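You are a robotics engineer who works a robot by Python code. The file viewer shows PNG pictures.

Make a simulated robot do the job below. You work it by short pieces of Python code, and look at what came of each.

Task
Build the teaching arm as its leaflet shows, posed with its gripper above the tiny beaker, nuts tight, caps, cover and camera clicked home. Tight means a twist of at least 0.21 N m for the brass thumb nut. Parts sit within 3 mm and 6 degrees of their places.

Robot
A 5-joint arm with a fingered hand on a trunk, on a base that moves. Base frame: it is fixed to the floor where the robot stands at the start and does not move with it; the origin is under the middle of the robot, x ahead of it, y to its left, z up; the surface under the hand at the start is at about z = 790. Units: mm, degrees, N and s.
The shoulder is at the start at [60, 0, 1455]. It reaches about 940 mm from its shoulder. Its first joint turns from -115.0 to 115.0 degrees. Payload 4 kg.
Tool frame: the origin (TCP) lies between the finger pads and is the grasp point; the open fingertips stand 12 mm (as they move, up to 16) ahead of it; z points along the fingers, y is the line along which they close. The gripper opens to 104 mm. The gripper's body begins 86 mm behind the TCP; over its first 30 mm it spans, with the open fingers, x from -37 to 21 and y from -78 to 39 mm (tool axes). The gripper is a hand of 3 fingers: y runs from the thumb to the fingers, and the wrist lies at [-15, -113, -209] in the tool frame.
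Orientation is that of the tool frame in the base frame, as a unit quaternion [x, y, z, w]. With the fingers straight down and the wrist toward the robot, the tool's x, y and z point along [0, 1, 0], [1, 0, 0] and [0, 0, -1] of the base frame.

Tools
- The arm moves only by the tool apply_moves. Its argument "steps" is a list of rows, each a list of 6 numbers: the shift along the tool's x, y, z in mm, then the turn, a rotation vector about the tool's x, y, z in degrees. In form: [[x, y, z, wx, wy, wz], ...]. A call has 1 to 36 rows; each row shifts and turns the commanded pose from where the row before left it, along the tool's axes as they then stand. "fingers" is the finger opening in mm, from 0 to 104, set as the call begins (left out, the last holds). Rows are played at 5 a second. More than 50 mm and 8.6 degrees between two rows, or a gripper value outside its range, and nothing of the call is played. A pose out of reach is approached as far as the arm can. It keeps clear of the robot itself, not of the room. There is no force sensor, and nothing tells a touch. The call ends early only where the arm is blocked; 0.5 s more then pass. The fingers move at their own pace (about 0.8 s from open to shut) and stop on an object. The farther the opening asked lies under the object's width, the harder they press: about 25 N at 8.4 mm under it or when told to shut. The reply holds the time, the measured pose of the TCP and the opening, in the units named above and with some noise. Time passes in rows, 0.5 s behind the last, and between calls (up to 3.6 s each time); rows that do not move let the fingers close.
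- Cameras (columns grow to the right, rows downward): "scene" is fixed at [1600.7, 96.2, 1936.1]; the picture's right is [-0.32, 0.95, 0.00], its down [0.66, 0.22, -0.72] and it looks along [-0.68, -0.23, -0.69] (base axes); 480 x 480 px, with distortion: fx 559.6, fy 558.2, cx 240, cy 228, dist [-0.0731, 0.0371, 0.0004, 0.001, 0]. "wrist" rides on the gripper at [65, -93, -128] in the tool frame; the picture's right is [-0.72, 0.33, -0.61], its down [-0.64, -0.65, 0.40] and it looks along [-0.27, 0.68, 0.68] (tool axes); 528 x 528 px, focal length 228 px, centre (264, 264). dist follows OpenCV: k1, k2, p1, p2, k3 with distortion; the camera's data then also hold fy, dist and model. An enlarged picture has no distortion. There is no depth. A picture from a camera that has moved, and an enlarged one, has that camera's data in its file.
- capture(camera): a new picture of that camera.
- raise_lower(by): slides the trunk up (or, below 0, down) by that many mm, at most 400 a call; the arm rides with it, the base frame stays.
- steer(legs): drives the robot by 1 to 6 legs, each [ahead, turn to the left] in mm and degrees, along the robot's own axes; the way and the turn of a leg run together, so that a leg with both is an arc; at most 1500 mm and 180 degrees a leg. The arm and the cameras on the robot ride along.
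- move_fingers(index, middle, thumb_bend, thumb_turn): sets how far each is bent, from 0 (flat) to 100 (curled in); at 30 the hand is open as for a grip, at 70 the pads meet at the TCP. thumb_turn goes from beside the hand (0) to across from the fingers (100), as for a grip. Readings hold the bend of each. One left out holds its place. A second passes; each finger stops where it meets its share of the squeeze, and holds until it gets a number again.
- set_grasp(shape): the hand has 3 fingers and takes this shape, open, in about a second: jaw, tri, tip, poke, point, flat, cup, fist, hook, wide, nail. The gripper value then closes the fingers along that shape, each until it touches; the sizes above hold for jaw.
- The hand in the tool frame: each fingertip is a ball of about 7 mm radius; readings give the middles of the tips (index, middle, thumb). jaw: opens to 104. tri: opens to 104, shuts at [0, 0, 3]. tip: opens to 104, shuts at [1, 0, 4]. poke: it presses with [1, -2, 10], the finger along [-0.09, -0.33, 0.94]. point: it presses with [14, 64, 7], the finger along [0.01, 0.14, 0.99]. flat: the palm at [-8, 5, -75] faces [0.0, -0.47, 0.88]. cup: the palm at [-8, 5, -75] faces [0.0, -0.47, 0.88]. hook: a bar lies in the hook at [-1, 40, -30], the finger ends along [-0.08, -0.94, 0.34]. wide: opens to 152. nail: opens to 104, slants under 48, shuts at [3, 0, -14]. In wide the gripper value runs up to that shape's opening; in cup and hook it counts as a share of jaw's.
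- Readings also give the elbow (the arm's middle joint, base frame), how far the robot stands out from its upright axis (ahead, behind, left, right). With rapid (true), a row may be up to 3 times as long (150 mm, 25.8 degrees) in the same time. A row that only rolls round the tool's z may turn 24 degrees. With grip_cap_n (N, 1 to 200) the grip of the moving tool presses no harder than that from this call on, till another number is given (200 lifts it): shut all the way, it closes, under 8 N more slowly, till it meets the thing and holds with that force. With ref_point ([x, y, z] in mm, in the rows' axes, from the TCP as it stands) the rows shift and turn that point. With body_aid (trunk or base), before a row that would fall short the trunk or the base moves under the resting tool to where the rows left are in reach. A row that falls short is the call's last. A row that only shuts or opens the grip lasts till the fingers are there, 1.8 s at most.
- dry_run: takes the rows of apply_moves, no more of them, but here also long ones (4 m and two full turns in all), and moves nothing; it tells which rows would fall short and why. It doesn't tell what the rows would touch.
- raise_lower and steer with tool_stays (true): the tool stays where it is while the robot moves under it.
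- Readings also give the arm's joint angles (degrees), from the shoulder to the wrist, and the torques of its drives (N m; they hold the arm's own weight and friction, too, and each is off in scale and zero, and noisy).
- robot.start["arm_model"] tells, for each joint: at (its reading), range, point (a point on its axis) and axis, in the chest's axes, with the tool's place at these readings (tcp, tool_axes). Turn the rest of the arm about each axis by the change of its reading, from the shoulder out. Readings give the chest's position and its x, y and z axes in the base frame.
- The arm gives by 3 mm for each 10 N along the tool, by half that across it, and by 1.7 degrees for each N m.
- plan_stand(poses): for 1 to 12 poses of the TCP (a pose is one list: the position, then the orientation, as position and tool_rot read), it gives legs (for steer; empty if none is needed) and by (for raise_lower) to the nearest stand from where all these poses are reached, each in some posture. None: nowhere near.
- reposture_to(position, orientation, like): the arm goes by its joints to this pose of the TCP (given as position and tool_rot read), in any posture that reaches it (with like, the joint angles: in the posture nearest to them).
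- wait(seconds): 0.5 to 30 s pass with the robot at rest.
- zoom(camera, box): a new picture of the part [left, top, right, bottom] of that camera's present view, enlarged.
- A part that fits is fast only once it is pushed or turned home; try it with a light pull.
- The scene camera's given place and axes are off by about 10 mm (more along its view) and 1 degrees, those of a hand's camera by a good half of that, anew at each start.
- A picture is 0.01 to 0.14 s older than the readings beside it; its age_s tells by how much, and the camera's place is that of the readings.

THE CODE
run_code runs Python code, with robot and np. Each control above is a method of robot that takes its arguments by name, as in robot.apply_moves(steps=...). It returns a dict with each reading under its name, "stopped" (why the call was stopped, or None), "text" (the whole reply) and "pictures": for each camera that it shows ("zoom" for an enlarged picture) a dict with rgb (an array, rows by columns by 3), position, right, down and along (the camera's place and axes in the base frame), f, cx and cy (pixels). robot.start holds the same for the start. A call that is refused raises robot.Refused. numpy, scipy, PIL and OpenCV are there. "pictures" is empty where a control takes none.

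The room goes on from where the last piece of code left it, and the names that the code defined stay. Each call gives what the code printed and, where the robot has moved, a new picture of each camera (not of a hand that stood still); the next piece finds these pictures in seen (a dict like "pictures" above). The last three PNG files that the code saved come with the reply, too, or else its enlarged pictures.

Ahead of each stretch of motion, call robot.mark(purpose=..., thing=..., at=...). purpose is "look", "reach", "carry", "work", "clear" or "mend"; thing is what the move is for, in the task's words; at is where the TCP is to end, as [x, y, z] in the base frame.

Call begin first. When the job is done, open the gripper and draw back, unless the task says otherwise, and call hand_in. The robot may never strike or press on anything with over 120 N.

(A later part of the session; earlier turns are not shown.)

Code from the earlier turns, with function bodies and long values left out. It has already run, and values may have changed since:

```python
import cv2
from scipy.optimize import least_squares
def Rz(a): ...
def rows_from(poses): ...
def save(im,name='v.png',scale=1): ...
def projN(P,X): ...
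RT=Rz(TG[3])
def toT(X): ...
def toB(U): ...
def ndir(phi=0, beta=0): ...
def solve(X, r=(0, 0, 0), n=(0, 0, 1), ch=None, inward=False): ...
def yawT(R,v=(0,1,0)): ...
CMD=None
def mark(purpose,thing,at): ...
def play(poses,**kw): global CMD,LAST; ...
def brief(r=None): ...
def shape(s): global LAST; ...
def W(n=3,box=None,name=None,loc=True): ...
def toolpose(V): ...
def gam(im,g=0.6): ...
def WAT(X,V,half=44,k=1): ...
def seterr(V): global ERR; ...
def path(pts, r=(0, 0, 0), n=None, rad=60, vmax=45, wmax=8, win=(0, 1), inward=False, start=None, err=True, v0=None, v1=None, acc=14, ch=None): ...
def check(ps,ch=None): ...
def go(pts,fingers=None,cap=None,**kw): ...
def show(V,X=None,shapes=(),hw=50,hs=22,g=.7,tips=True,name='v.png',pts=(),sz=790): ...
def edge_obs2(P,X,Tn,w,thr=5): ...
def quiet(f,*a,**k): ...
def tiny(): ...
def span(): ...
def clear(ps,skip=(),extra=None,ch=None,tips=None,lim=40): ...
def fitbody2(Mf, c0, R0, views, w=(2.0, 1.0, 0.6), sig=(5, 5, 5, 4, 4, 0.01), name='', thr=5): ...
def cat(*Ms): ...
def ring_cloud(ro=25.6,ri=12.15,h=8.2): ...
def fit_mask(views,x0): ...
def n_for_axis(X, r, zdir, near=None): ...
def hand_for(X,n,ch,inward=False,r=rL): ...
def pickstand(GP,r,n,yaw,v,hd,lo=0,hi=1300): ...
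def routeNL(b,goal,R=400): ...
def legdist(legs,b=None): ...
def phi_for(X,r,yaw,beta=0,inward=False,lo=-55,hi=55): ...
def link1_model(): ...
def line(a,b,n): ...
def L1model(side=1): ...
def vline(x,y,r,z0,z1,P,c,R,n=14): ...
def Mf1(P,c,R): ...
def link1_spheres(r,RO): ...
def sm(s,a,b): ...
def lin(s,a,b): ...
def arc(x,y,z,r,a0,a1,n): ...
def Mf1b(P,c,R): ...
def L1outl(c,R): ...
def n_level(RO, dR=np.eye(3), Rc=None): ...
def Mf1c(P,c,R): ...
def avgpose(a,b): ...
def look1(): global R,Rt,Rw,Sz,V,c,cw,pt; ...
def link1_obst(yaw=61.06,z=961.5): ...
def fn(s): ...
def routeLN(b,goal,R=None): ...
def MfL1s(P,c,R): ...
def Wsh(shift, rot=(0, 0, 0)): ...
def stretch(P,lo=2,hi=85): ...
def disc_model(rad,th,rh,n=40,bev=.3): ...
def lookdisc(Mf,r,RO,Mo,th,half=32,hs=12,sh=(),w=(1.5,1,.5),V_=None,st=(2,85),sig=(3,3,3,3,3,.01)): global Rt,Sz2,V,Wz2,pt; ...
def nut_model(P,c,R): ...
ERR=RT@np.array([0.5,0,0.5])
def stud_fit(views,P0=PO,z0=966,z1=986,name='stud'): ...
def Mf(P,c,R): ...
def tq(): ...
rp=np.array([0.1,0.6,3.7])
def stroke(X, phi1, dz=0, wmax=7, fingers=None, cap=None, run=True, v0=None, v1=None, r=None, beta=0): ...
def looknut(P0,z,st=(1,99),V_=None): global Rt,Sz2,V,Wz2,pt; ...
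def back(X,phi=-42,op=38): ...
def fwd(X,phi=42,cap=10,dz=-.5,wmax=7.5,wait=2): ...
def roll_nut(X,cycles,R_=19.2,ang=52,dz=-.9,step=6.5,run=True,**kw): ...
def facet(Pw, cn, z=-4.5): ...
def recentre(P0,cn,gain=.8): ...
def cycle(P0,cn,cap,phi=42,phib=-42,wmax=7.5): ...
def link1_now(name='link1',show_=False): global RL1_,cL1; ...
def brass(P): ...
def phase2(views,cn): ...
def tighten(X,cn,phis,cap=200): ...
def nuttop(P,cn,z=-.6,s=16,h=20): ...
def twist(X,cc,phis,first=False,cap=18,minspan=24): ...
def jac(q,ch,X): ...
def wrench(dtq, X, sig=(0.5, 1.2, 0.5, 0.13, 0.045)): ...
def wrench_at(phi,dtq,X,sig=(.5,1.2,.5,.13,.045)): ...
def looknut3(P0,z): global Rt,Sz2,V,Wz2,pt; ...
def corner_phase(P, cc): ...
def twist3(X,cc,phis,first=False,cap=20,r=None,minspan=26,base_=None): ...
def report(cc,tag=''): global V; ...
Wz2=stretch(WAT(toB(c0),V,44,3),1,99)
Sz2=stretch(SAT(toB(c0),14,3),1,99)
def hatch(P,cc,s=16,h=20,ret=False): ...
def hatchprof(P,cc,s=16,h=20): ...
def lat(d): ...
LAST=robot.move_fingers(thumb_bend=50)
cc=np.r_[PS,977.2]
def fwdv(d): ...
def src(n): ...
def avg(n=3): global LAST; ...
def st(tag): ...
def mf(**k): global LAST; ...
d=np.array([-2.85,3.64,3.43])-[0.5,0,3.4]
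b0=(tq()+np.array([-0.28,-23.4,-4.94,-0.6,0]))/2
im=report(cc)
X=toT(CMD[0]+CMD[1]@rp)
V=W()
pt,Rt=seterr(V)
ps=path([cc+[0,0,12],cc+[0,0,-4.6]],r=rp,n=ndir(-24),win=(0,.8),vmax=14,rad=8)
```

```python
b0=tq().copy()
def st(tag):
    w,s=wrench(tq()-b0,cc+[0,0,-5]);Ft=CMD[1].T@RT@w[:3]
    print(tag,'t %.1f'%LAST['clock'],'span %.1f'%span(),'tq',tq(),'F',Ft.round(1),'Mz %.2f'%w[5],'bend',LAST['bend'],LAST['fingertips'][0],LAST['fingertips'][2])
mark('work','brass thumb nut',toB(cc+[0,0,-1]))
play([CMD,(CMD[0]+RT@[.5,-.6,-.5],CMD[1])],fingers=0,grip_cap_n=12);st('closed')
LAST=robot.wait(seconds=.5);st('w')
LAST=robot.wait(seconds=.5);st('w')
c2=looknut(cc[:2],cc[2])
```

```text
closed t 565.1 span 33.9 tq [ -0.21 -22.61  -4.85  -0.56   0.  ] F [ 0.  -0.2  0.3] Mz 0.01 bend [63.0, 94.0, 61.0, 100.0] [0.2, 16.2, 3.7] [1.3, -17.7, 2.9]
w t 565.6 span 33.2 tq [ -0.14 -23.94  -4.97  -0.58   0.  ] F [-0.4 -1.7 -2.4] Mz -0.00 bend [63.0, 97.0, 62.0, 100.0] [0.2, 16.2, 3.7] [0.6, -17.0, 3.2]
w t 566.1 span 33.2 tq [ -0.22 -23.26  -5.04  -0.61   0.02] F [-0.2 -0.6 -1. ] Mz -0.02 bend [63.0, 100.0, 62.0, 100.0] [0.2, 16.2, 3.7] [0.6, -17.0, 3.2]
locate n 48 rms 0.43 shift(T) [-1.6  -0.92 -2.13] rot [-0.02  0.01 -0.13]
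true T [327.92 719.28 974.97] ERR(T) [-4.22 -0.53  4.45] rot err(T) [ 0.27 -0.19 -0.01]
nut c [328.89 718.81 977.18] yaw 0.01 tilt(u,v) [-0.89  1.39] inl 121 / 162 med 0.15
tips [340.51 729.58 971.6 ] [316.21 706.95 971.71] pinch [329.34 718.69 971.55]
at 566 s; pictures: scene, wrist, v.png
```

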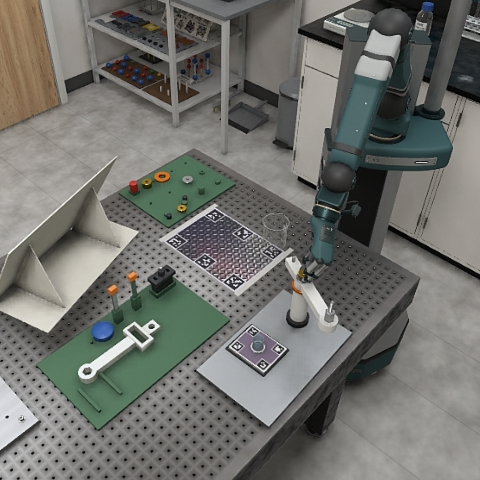

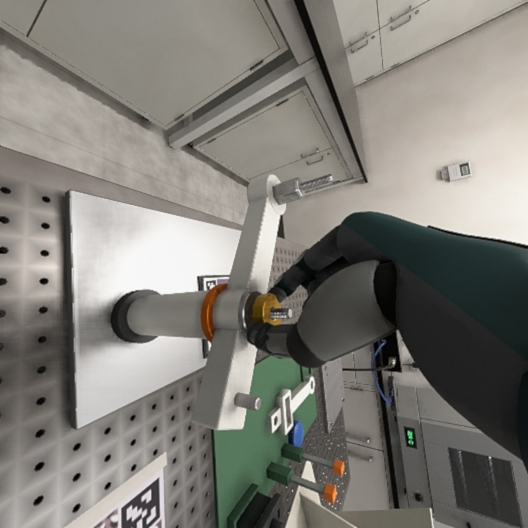

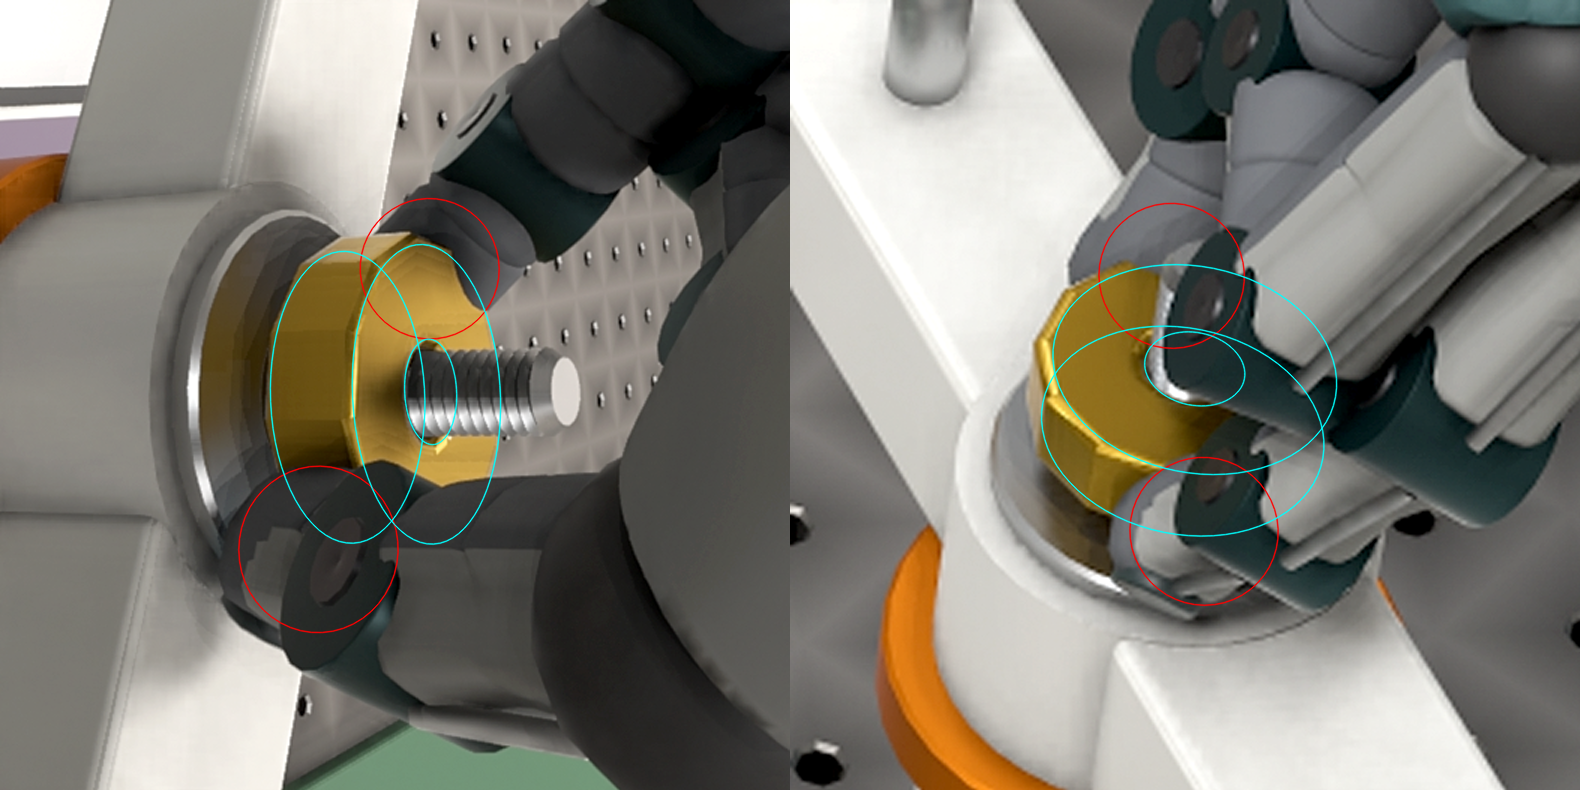

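```python
def flick(X,phi1,step=16,cap=None,pre=0):
    n0=CMD[1].T@[0,0,-1.];phi0=np.degrees(np.arctan2(-n0[0],n0[2]));X0=CMD[0]+CMD[1]@rp
    def fn(t): return solve(X0,rp,ndir(phi0+(phi1-phi0)*t))
    T=np.linspace(0,1,101);ps=[fn(t) for t in T];rw=np.array(rows_from(ps));s=np.r_[0,np.cumsum(np.linalg.norm(rw[:,3:],axis=1))]
    N=int(np.ceil(s[-1]/step));ps=[CMD]*(pre+1)+[fn(np.interp(k/N*s[-1],s,T)) for k in range(1,N+1)]
    print('rows',N,'deg/row %.1f'%(s[-1]/N),'yaw',round(yawT(ps[-1][1])-yawT(CMD[1]),1))
    k=dict(rapid=True) if s[-1]/N>8.5 else {}
    if cap: k.update(grip_cap_n=cap,fingers=0)
    play(ps,**k)
ph0=corner_phase(WAT(toB(cc),V,32,2),cc);print('phase before',ph0)
flick(None,14,step=16,cap=15,pre=1);st('flick')
im=report(cc);a,b=show(V,cc,hw=60,hs=20,name='b.png');save(im)
```

```text
phase before 0.5
rows 4 deg/row 15.7 yaw -49.9
flick t 567.6 span 30.1 tq [  0.4  -22.65  -4.08  -0.39   0.02] F [-1.4 -0.6  0.1] Mz -0.09 bend [65.0, 100.0, 62.0, 100.0] [1.1, 14.0, 4.0] [-4.6, -16.1, 2.0]
 yaw -6.0 phase 10.0 tq [  0.4  -22.65  -4.08  -0.39   0.02] F [-1.4 -0.6  0.1] Mz -0.09 bend [65.0, 100.0, 62.0, 100.0] [[1.1, 14.0, 4.0], [-9.0, -1.9, -58.5], [-4.6, -16.1, 2.0]]
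     tips r,bearing,z [(np.float64(14.6), 4, np.float64(-3.8)), (np.float64(22.8), -100, np.float64(54.2)), (np.float64(16.1), -173, np.float64(-3.4))]
at 568 s; pictures: scene, wrist, b.png, v.png
```

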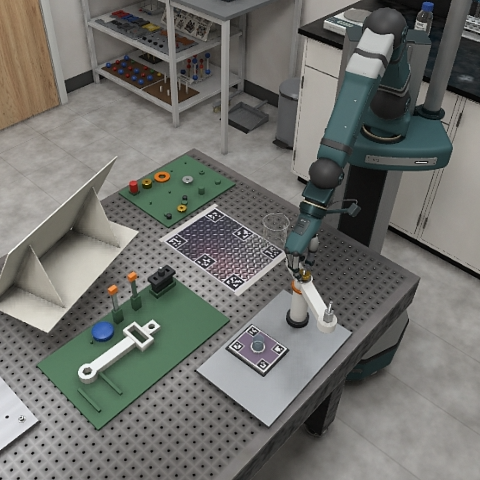

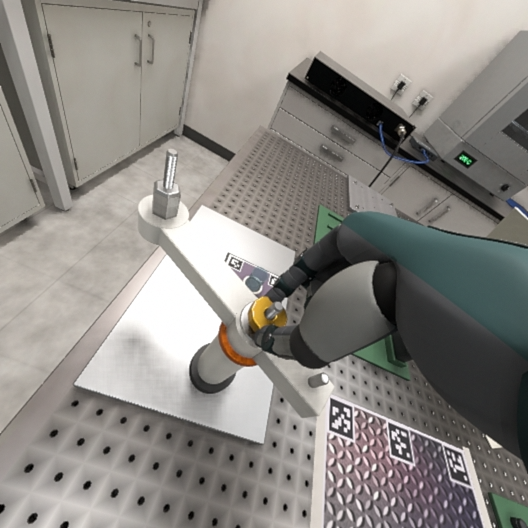

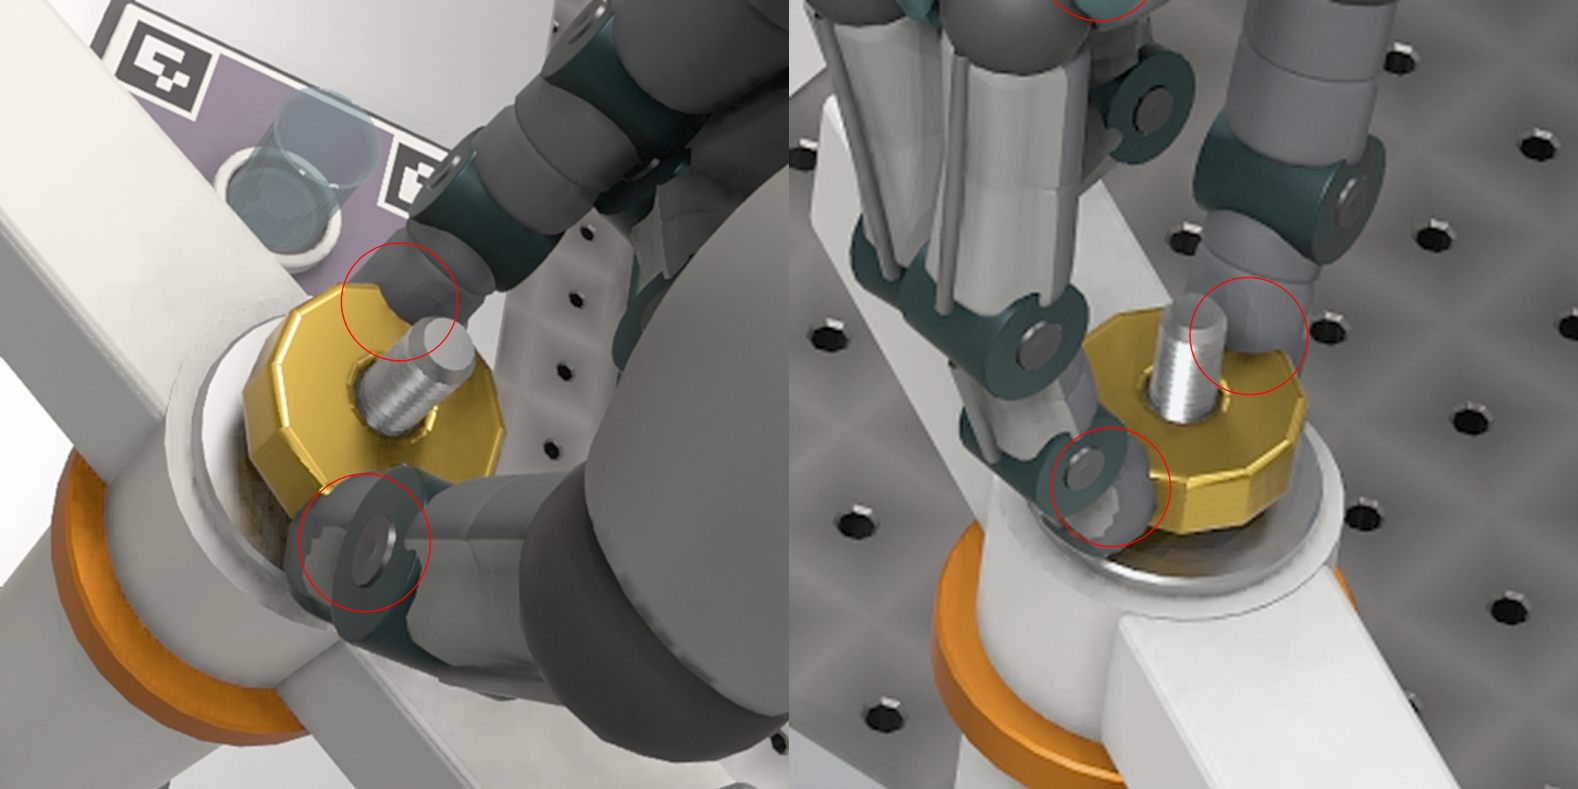

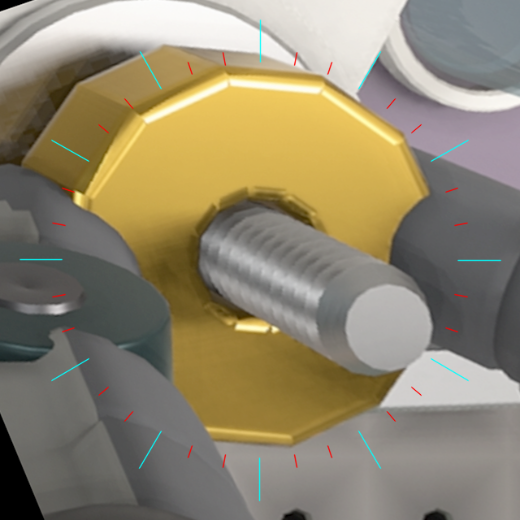

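```python
def regrip(phi,dz=-5.0,P0=None):
    # swing back open, re-centred on the nut
    pt,Rt=toolpose(V);true=toT(pt+Rt@rp);cmd=toT(CMD[0]+CMD[1]@rp);X=cmd+(np.r_[cc[:2],cc[2]+dz]-true)
    ps=stroke(X,phi,wmax=8.2,run=False,v0=22,v1=22);play([CMD]+ps,fingers=38)
def phase_now():
    global V
    V=quiet(W);return corner_phase(WAT(toB(cc),V,32,2),cc)
regrip(-27)
c2=looknut(cc[:2],cc[2]);print(corner_phase(WAT(toB(cc),V,32,2),cc));b0=tq().copy()
d=np.r_[cc[:2],cc[2]-5]-toT(pt+Rt@rp);print('off',d)
if np.linalg.norm(d)>1.2: play([CMD,(CMD[0]+RT@d,CMD[1])],fingers=0,grip_cap_n=17);pre=0
else: pre=3
flick(None,24,step=21,cap=17,pre=pre);st('flick')
im=report(cc);a,b=show(V,cc,hw=60,hs=20,name='b.png');save(im)
```

```text
locate n 45 rms 0.40 shift(T) [-3.25 -2.64 -1.57] rot [-0.02  0.23 -0.1 ]
true T [325.8  716.6  974.56] ERR(T) [-5.03 -1.9   5.29] rot err(T) [ 0.19 -0.23  0.14]
nut c [328.83 718.26 977.09] yaw 0.00 tilt(u,v) [-1.95  0.11] inl 134 / 196 med 0.15
tips [345.22 734.48 971.31] [308.28 695.9  971.75] pinch [327.39 715.96 971.22]
9.5
off [1.76 2.44 0.98]
rows 4 deg/row 20.5 yaw -63.8
flick t 573.0 span 29.0 tq [  2.01 -20.44  -3.04  -0.01  -0.15] F [-5.   2.   2.5] Mz -0.09 bend [65.0, 100.0, 62.0, 100.0] [0.8, 13.3, 3.0] [0.4, -15.7, 2.6]
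 yaw -17.0 phase 1.0 tq [  2.01 -20.44  -3.04  -0.01  -0.15] F [-5.   2.   2.5] Mz -0.09 bend [65.0, 100.0, 62.0, 100.0] [[0.8, 13.3, 3.0], [-8.7, -3.1, -58.3], [0.4, -15.7, 2.6]]
     tips r,bearing,z [(np.float64(13.7), 2, np.float64(-2.3)), (np.float64(30.0), -114, np.float64(49.5)), (np.float64(16.5), 150, np.float64(-2.2))]
at 573 s; pictures: scene, wrist, b.png, v.png
```

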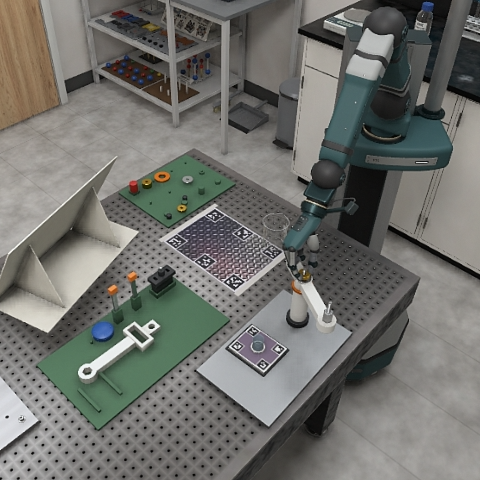

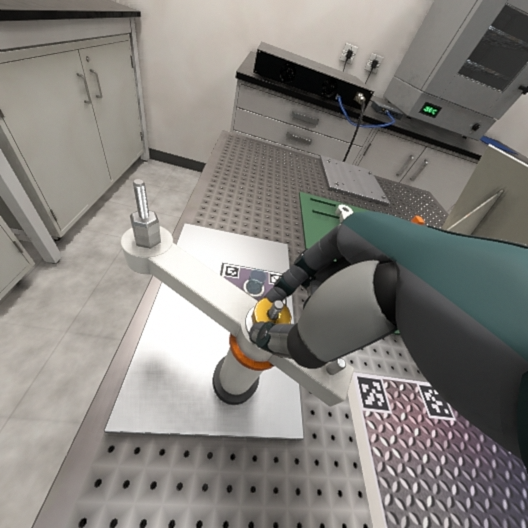

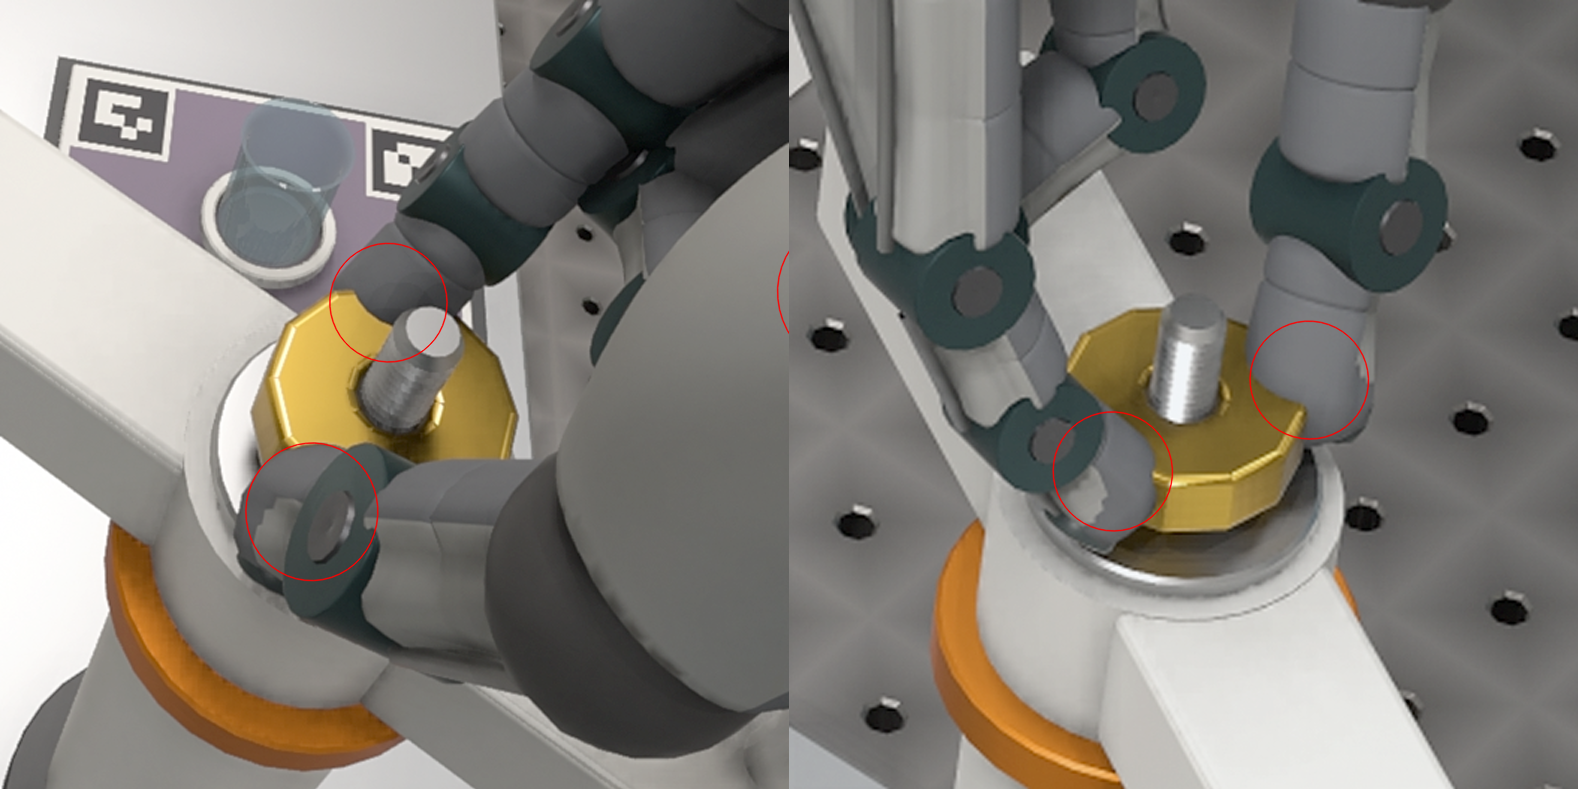

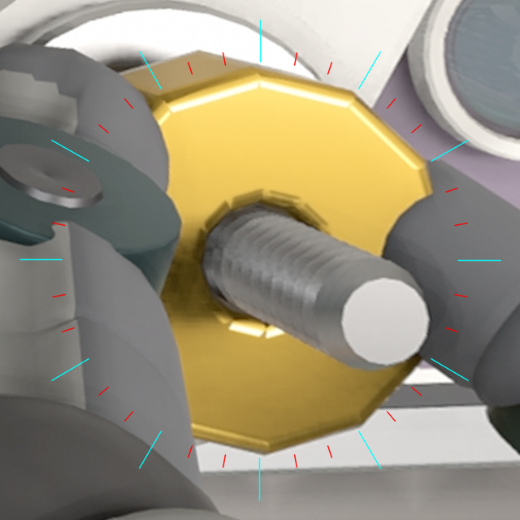

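```python
def flick(phi1,N=3,cap=16,pre=3,d0=(0,0,0),d1=(0,-2.5,-2)):
    n0=CMD[1].T@[0,0,-1.];phi0=np.degrees(np.arctan2(-n0[0],n0[2]));X0=CMD[0]+CMD[1]@rp+RT@np.array(d0,float)
    def fn(t): return solve(X0+RT@np.array(d1,float)*t,rp,ndir(phi0+(phi1-phi0)*t))
    T=np.linspace(0,1,101);ps=[fn(t) for t in T];rw=np.array(rows_from(ps));s=np.r_[0,np.cumsum(np.linalg.norm(rw[:,3:],axis=1))]
    ps=[CMD]+[fn(0)]*pre+[fn(np.interp(k/N*s[-1],s,T)) for k in range(1,N+1)]
    print('deg/row %.1f'%(s[-1]/N),'yaw',round(yawT(ps[-1][1])-yawT(CMD[1]),1))
    play(ps,rapid=True,grip_cap_n=cap,fingers=0)
def fcycle(phi0=-23,phi1=23,N=3,cap=16,d1=(0,-2.5,-2)):
    global b0
    regrip(phi0);c2=quiet(looknut,cc[:2],cc[2]);p0=corner_phase(WAT(toB(cc),V,32,2),cc);b0=tq().copy()
    d=np.r_[cc[:2],cc[2]-5]-toT(pt+Rt@rp);print('nut',c2,'phase',p0,'off',d)
    flick(phi1,N,cap,pre=4,d0=d,d1=d1);st('flick')
    im=report(cc);a,b=show(V,cc,hw=60,hs=20,name='b.png');save(im)
fcycle()
```

```text
nut [328.94 718.62 977.04] phase 1.0 off [0.51 2.86 1.61]
deg/row 25.0 yaw -58.9
flick t 578.4 span 25.8 tq [ -3.37 -17.48  -3.11  -0.17   0.06] F [ 2.6  2.1 12.3] Mz -0.02 bend [65.0, 99.0, 63.0, 100.0] [0.5, 13.1, 4.5] [-9.6, -12.7, -0.8]
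 yaw -16.3 phase 10.0 tq [ -3.37 -17.48  -3.11  -0.17   0.06] F [ 2.6  2.1 12.3] Mz -0.02 bend [65.0, 99.0, 63.0, 100.0] [[0.5, 13.1, 4.5], [-7.2, -3.0, -56.7], [-9.6, -12.7, -0.8]]
     tips r,bearing,z [(np.float64(14.2), -21, np.float64(-2.9)), (np.float64(32.8), -110, np.float64(50.1)), (np.float64(17.1), -149, np.float64(-2.2))]
at 578 s; pictures: scene, wrist, b.png, v.png
```

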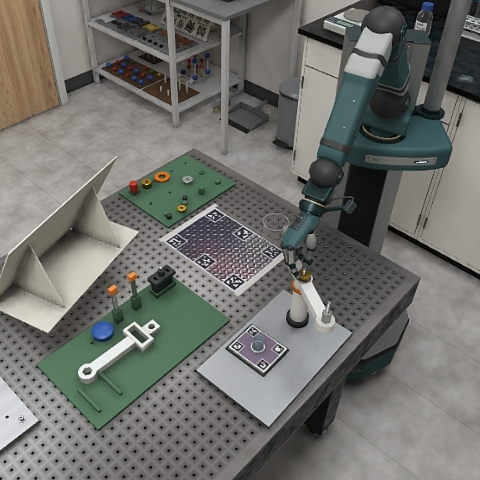

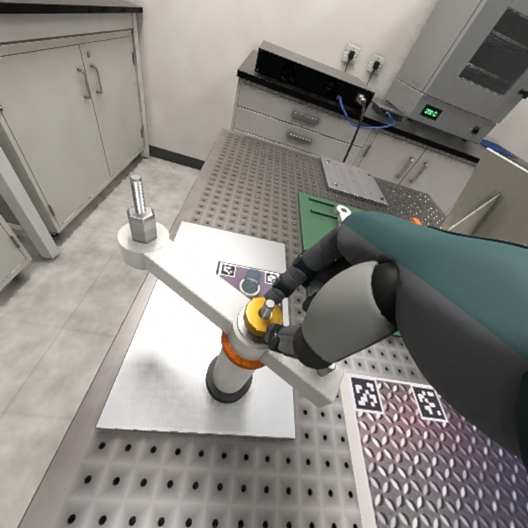

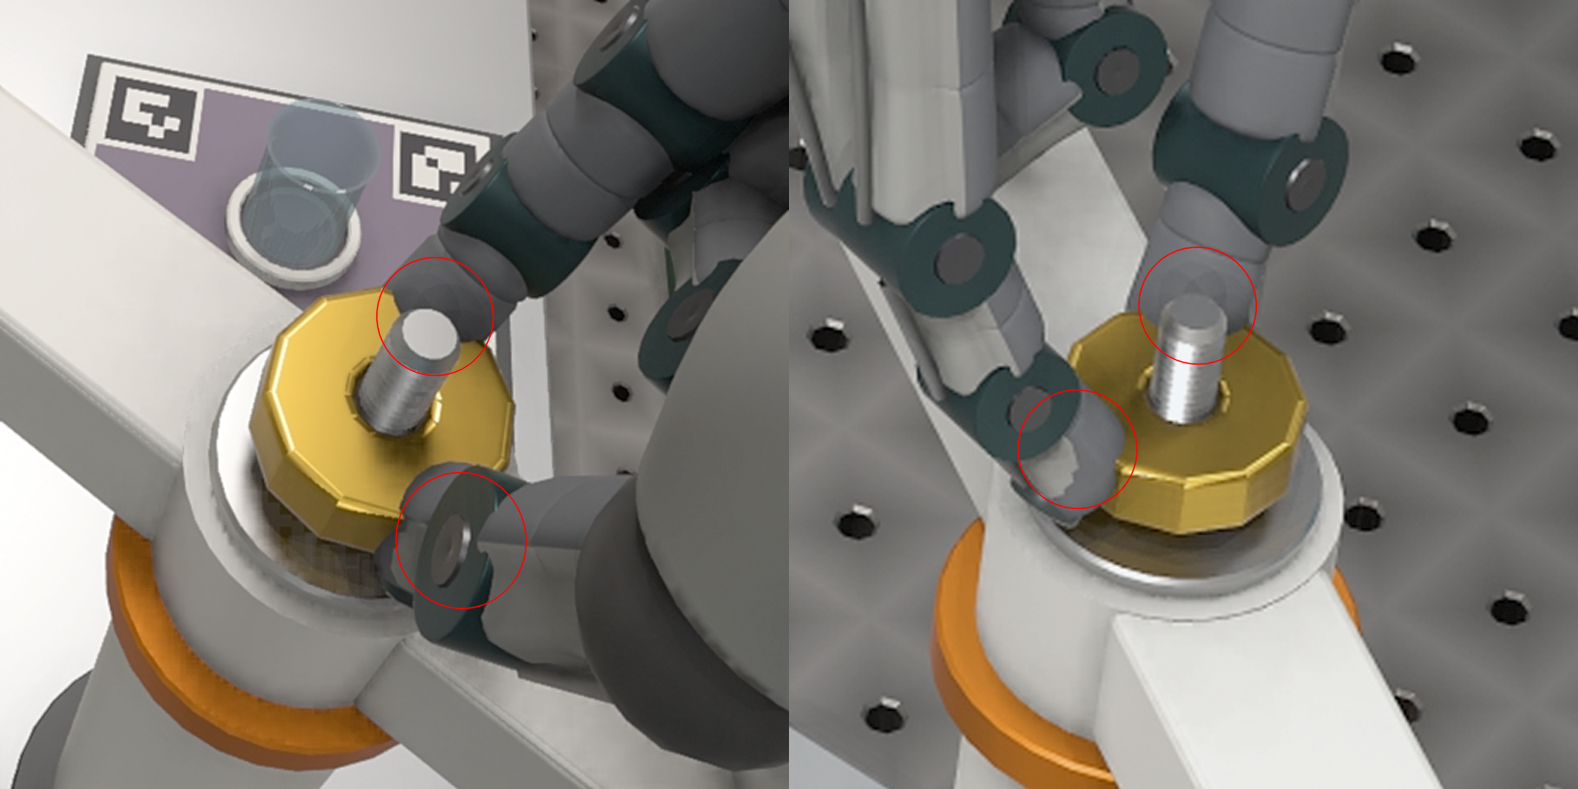

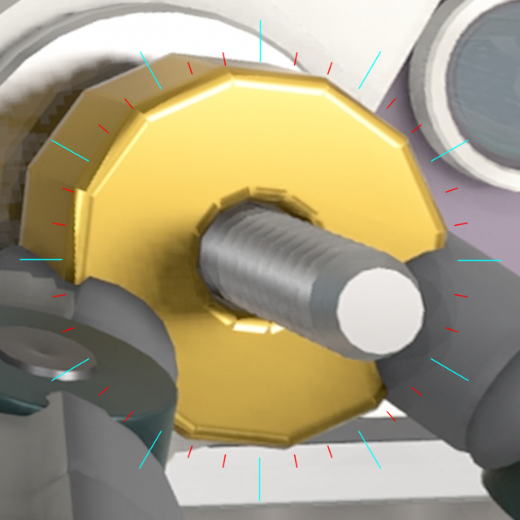

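```python
HIST=[dict(W=Wz2,S=Sz2,phase=1.0)]
regrip(-23);c2=quiet(looknut,cc[:2],cc[2]);p0=corner_phase(WAT(toB(cc),V,32,2),cc);print(c2,p0)
HIST.append(dict(W=Wz2,S=Sz2,phase=p0))
def sideview(P,c,s=24,h=22):
    # picture rectified on the upright plane through the stud that faces the camera
    o=toT(P['position'])-c;o[2]=0;o/=np.linalg.norm(o);e=np.array([-o[1],o[0],0])
    a,b=np.meshgrid(np.arange(-h,h,1/s),np.arange(h,-h,-1/s));X=c+a[...,None]*e+b[...,None]*[0,0,1.]
    uv=projN(P,toB(X.reshape(-1,3))).reshape(*a.shape,2).astype(np.float32)-.5
    return cv2.remap(P['rgb'],uv[...,0],uv[...,1],cv2.INTER_CUBIC)
save(np.hstack([gam(sideview(h_['W'],cc+[0,0,-3],18),.8) for h_ in HIST]))
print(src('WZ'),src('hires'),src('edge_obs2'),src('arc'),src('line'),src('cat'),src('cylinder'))
```

```text
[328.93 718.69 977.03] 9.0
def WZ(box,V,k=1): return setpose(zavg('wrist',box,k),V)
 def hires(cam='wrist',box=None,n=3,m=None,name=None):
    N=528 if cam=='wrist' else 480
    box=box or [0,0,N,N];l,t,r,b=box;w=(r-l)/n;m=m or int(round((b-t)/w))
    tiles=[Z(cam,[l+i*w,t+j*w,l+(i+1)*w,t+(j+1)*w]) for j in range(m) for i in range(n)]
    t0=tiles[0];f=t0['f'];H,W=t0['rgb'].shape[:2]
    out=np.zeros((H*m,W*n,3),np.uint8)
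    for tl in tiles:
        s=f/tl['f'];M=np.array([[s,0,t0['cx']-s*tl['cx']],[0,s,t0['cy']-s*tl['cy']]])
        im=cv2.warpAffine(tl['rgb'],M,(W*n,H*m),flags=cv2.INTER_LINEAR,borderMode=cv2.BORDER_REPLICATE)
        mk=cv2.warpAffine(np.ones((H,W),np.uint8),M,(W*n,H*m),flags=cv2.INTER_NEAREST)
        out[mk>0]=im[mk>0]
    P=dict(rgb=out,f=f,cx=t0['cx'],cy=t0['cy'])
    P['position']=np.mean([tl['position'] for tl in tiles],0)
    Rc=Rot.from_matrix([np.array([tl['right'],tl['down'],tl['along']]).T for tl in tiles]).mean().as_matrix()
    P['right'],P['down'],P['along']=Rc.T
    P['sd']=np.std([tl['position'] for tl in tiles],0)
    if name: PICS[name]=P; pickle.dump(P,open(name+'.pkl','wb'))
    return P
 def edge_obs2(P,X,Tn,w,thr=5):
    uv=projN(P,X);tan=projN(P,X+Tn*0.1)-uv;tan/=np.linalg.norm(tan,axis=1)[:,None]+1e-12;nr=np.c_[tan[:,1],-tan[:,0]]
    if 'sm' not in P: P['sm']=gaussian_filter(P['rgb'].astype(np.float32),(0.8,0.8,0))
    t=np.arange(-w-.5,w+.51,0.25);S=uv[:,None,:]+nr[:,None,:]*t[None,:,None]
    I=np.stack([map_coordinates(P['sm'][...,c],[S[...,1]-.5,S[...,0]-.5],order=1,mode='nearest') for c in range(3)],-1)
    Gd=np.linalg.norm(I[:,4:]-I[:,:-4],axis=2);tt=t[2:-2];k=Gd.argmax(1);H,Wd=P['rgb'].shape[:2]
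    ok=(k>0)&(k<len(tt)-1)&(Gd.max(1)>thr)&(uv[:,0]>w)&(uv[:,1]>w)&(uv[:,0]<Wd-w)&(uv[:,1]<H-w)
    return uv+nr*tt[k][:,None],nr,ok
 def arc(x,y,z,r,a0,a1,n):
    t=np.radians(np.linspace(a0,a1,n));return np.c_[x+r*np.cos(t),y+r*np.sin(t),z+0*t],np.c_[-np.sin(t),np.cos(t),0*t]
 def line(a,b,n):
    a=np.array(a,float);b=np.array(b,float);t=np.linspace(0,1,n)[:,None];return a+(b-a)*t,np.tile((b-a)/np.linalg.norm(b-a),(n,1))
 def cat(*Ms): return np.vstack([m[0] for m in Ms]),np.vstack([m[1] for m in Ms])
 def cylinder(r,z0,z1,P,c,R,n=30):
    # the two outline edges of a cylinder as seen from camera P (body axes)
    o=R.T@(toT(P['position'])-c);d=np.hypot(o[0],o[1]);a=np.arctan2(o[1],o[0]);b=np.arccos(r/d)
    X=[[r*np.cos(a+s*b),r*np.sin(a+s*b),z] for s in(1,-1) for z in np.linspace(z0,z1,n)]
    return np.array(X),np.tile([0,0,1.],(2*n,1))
at 582 s; pictures: scene, wrist, v.png
```

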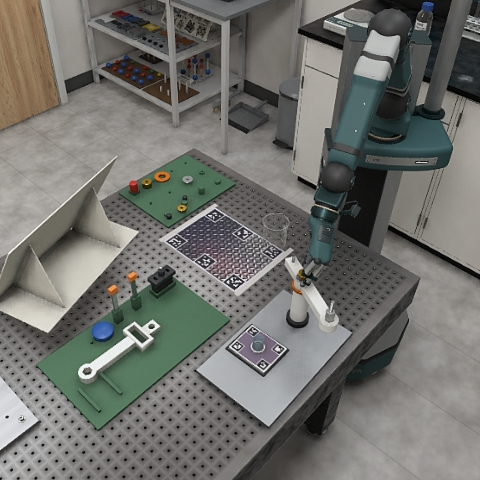

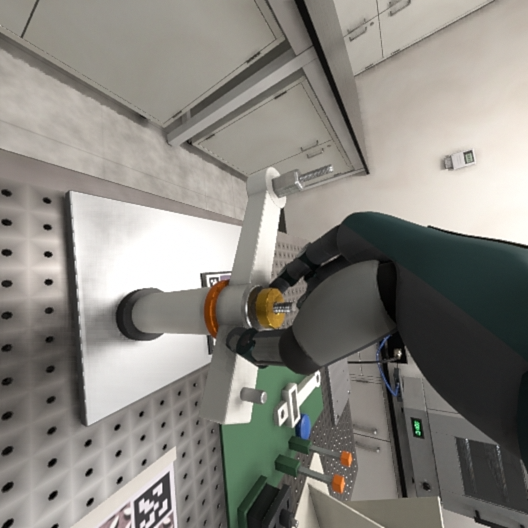

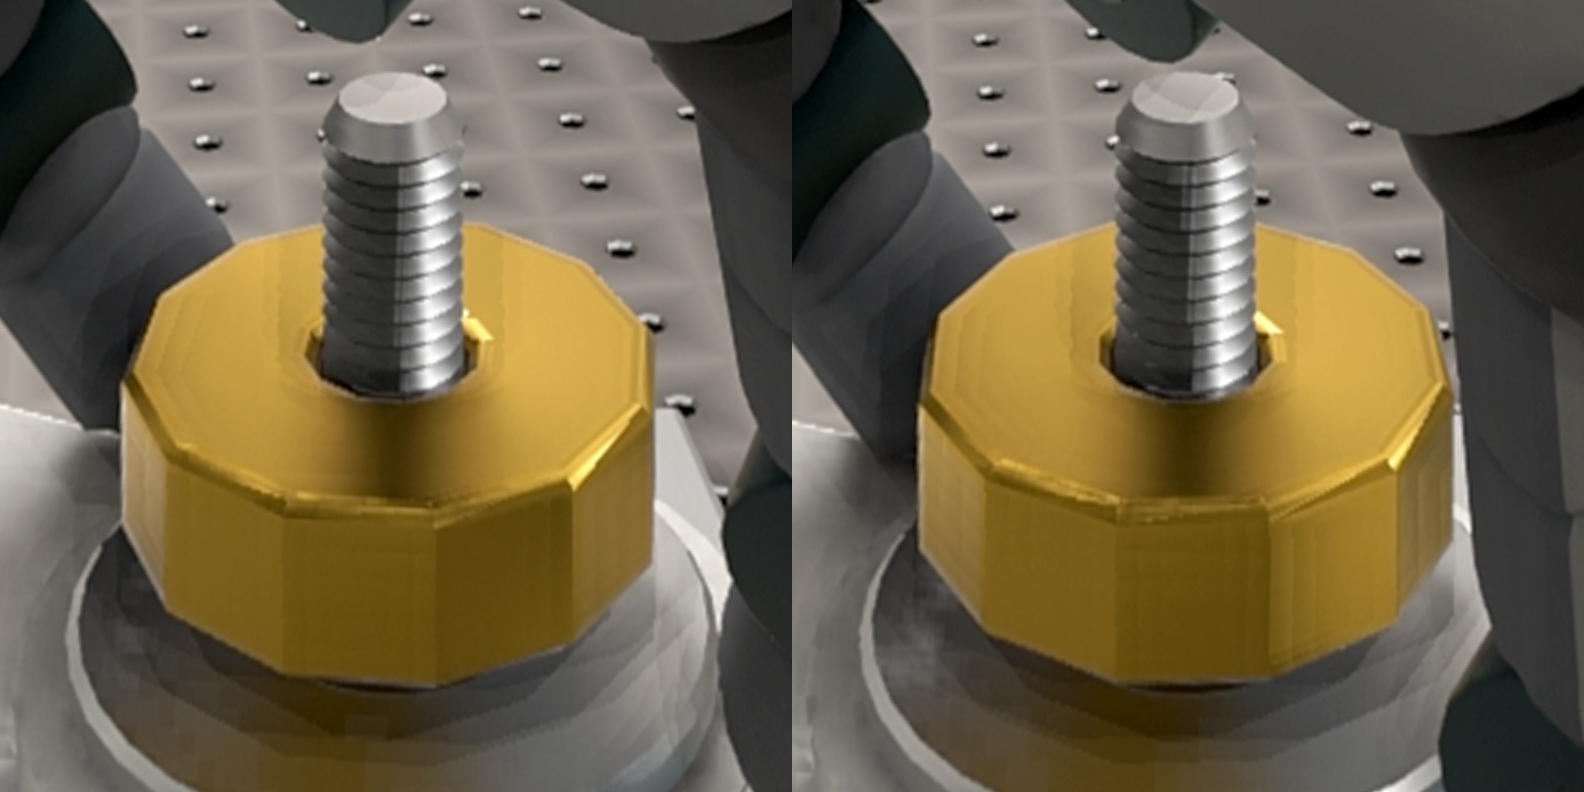

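```python
def poly_model(phase,ap=13.85,th=8.7):
    def Mf(P,c,R):
        o=R.T@(toT(P['position'])-c);a=np.degrees(np.arctan2(o[1],o[0]));Ms=[]
        for k in range(12):
            m=phase+15+30*k;d=abs((m-a+180)%360-180);e=Rz(m)
            if d<62: Ms.append(line(e@[ap-.15,-2.6,-th+.15],e@[ap-.15,2.6,-th+.15],12))
            if 112<d<160: Ms.append(line(e@[ap-.15,-2.6,-.15],e@[ap-.15,2.6,-.15],12))
            m2=phase+30*k;d2=abs((m2-a+180)%360-180)
            if d2<80: Ms.append(line(Rz(m2)@[ap/np.cos(np.radians(15)),0,-7.3],Rz(m2)@[ap/np.cos(np.radians(15)),0,-1.8],8))
        return cat(*Ms)
    return Mf
def studtop_model(P,c,R): return arc(0,0,0,2.85,0,355,72)
def zdiff(P,phase,c0):
    cs,_=quiet(fitbody2,studtop_model,np.r_[c0[:2],990.8],np.eye(3),[P],w=(1,.6,.4),sig=(1,1,.001,.001,.001,.001),thr=3)
    # keep the nut on the stud's axis; only height and turn are free
    cn_,Rn=quiet(fitbody2,poly_model(phase),np.r_[cs[:2],c0[2]],np.eye(3),[P],w=(1,.6,.4),sig=(.002,.002,2,.001,.001,3),thr=3)
    return cs,cn_[2],phase+np.degrees(np.arctan2(Rn[1,0],Rn[0,0]))
for h_ in HIST: print(zdiff(h_['W'],h_['phase'],cc))
for i in range(4):
    Pz=stretch(WAT(toB(cc+[0,0,-4]),V,50,2),1,99);print(zdiff(Pz,9,cc))
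cs,z,ph=zdiff(Pz,9,cc);X,_=poly_model(ph)(Pz,np.r_[cs[:2],z],np.eye(3))
im=cv2.resize(Pz['rgb'],None,fx=2.5,fy=2.5,interpolation=cv2.INTER_CUBIC)
for u_ in projN(Pz,toB(np.vstack([X+np.r_[cs[:2],z],studtop_model(0,0,0)[0]+cs]))): cv2.circle(im,(int(u_[0]*2.5),int(u_[1]*2.5)),1,(255,0,0),-1)
save(im)
```

```text
(array([329.18, 718.6 , 990.8 ]), np.float64(977.2142402544962), np.float64(1.8614951733332876))
(array([329.22, 718.56, 990.8 ]), np.float64(977.1630541540419), np.float64(8.949221367484254))
(array([329.22, 718.57, 990.8 ]), np.float64(977.1698317097836), np.float64(9.014758756865222))
(array([329.22, 718.57, 990.8 ]), np.float64(977.1643396971084), np.float64(8.97994058179654))
(array([329.22, 718.57, 990.8 ]), np.float64(977.162532095691), np.float64(8.972998799930112))
(array([329.22, 718.57, 990.8 ]), np.float64(977.1677030702463), np.float64(9.016239579839771))
at 582 s; pictures: v.png
```

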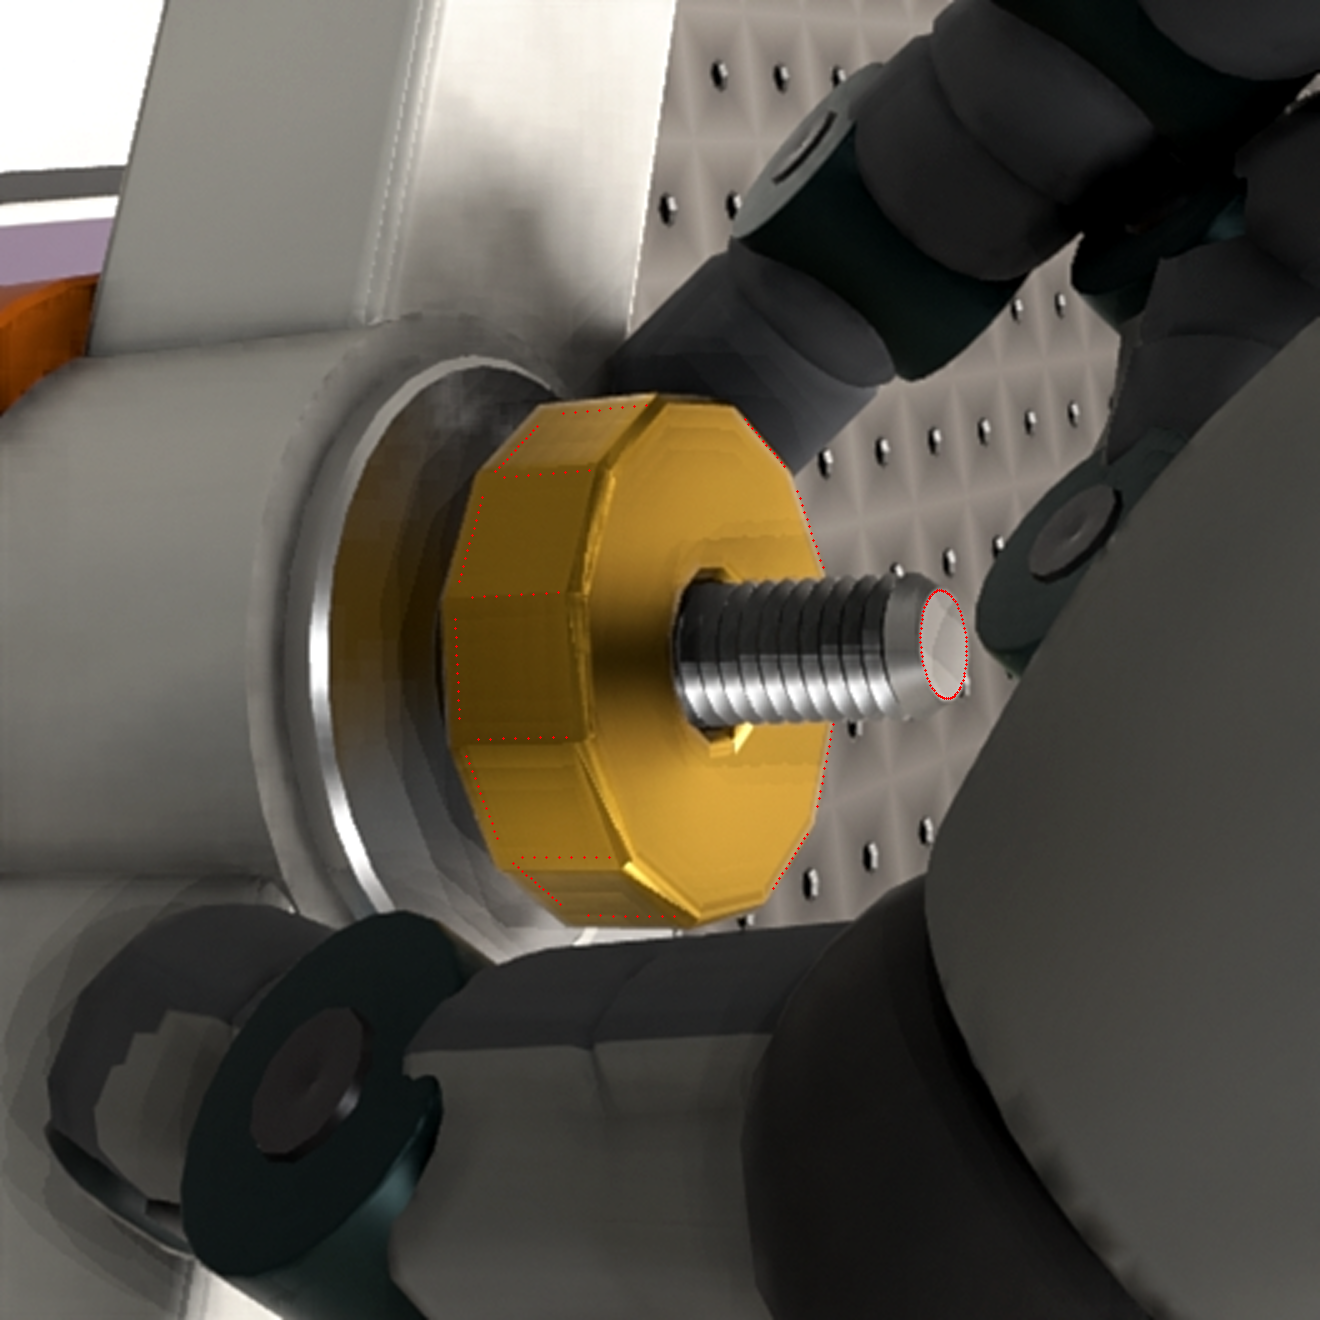

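```python
def zfit(P,phase,c0,ztop=990.8,free=True,ap0=14.35,th0=8.9):
    cs,_=quiet(fitbody2,studtop_model,np.r_[c0[:2],ztop],np.eye(3),[P],w=(1,.6,.4),sig=(1,1,.001,.001,.001,.001),thr=3)
    x=np.array([c0[2],phase,ap0,th0,0.]);o=toT(P['position'])-cs;e=np.array([-o[1],o[0],0]);e/=np.linalg.norm(e)
    sc=P['f']/((toB(cs)-P['position'])@P['along'])
    for ww in (.8,.5,.35):
        def pts(x,ph0=None):
            X,Tn=poly_model(phase,x[2],x[3])(P,np.r_[cs[:2],c0[2]],np.eye(3));R=Rz(x[1]-phase)
            return toB(np.r_[cs[:2],x[0]]+e*x[4]+X@R.T),Tn@R.T@RT.T
        X,Tn=pts(x);E,n,ok=edge_obs2(P,X,Tn,max(2,np.round(ww*sc)),2)
        pr=np.array([.01,.01,1/.5 if free else 1e3,1/.5 if free else 1e3,1/.3])
        f=lambda y:np.r_[(((projN(P,pts(y)[0])-E)*n).sum(1))[ok]/sc/.06,(y-[c0[2],phase,ap0,th0,0])*pr]
        o_=least_squares(f,x,loss='cauchy');x=o_.x
    return x.round(3),int((np.abs(o_.fun)<1.5).sum()),len(o_.fun)
for h_ in HIST: print(zfit(h_['W'],h_['phase'],cc))
print(zfit(Pz,9,cc));tiny()
```

```text
(array([976.75,   1.41,  14.45,   8.66,  -0.02]), 101, 139)
(array([976.63,   9.64,  14.5 ,   8.56,  -0.02]), 129, 159)
(array([976.62,   9.61,  14.51,   8.55,  -0.01]), 128, 159)
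at 582 s; pictures: none.png
```

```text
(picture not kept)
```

```python
def nutstate():
    P=stretch(WAT(toB(cc+[0,0,-4]),V,50,2),1,99);p0=corner_phase(WAT(toB(cc),V,32,2),cc)
    x,n,m=zfit(P,p0,cc-[0,0,.5],free=False,ap0=14.5,th0=8.6,ztop=ZTOP);HIST.append(dict(W=P,phase=p0,z=x[0],ph=x[1]));print('nut z %.3f phase %.1f (%d/%d)'%(x[0],x[1],n,m));return x
ZTOP=990.8
for h_ in HIST: print(zfit(h_['W'],h_['phase'],cc-[0,0,.5],free=False,ap0=14.5,th0=8.6))
def fcycle(phi1=23,N=3,cap=16,d1=(0,-1,0),phi0=-23,dz=-5):
    global b0
    b0=tq().copy();pt,Rt=toolpose(V);d=np.r_[cc[:2],cc[2]+dz]-toT(pt+Rt@rp);print('off',d)
    flick(phi1,N,cap,pre=4,d0=d,d1=d1);st('flick')
    im=report(cc);a,b=show(V,cc,hw=60,hs=20,name='b.png')
    regrip(phi0);c2=quiet(looknut,cc[:2],cc[2]);print(c2);nutstate()
fcycle(cap=19)
```

```text
(array([976.72,   1.45,  14.5 ,   8.6 ,  -0.03]), 99, 139)
(array([976.65,   9.66,  14.5 ,   8.6 ,  -0.02]), 127, 159)
off [0.89 3.56 3.32]
deg/row 25.0 yaw -59.0
flick t 583.7 span 19.2 tq [  5.78 -19.9   -2.19   0.66  -0.35] F [-9.6 -1.1 -1.7] Mz -0.73 bend [71.0, 100.0, 64.0, 100.0] [2.0, 8.3, 1.4] [3.7, -10.9, 0.8]
 yaw -16.0 phase 20.0 tq [  5.78 -19.9   -2.19   0.66  -0.35] F [-9.6 -1.1 -1.7] Mz -0.73 bend [71.0, 100.0, 64.0, 100.0] [[2.0, 8.3, 1.4], [-8.7, -2.0, -58.3], [3.7, -10.9, 0.8]]
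     tips r,bearing,z [(np.float64(12.7), 37, np.float64(-2.9)), (np.float64(23.8), -113, np.float64(47.5)), (np.float64(16.1), 120, np.float64(-1.9))]
[328.66 716.65 976.96]
nut z 976.548 phase 13.9 (88/110)
at 587 s; pictures: scene, wrist, b.png, v.png
```

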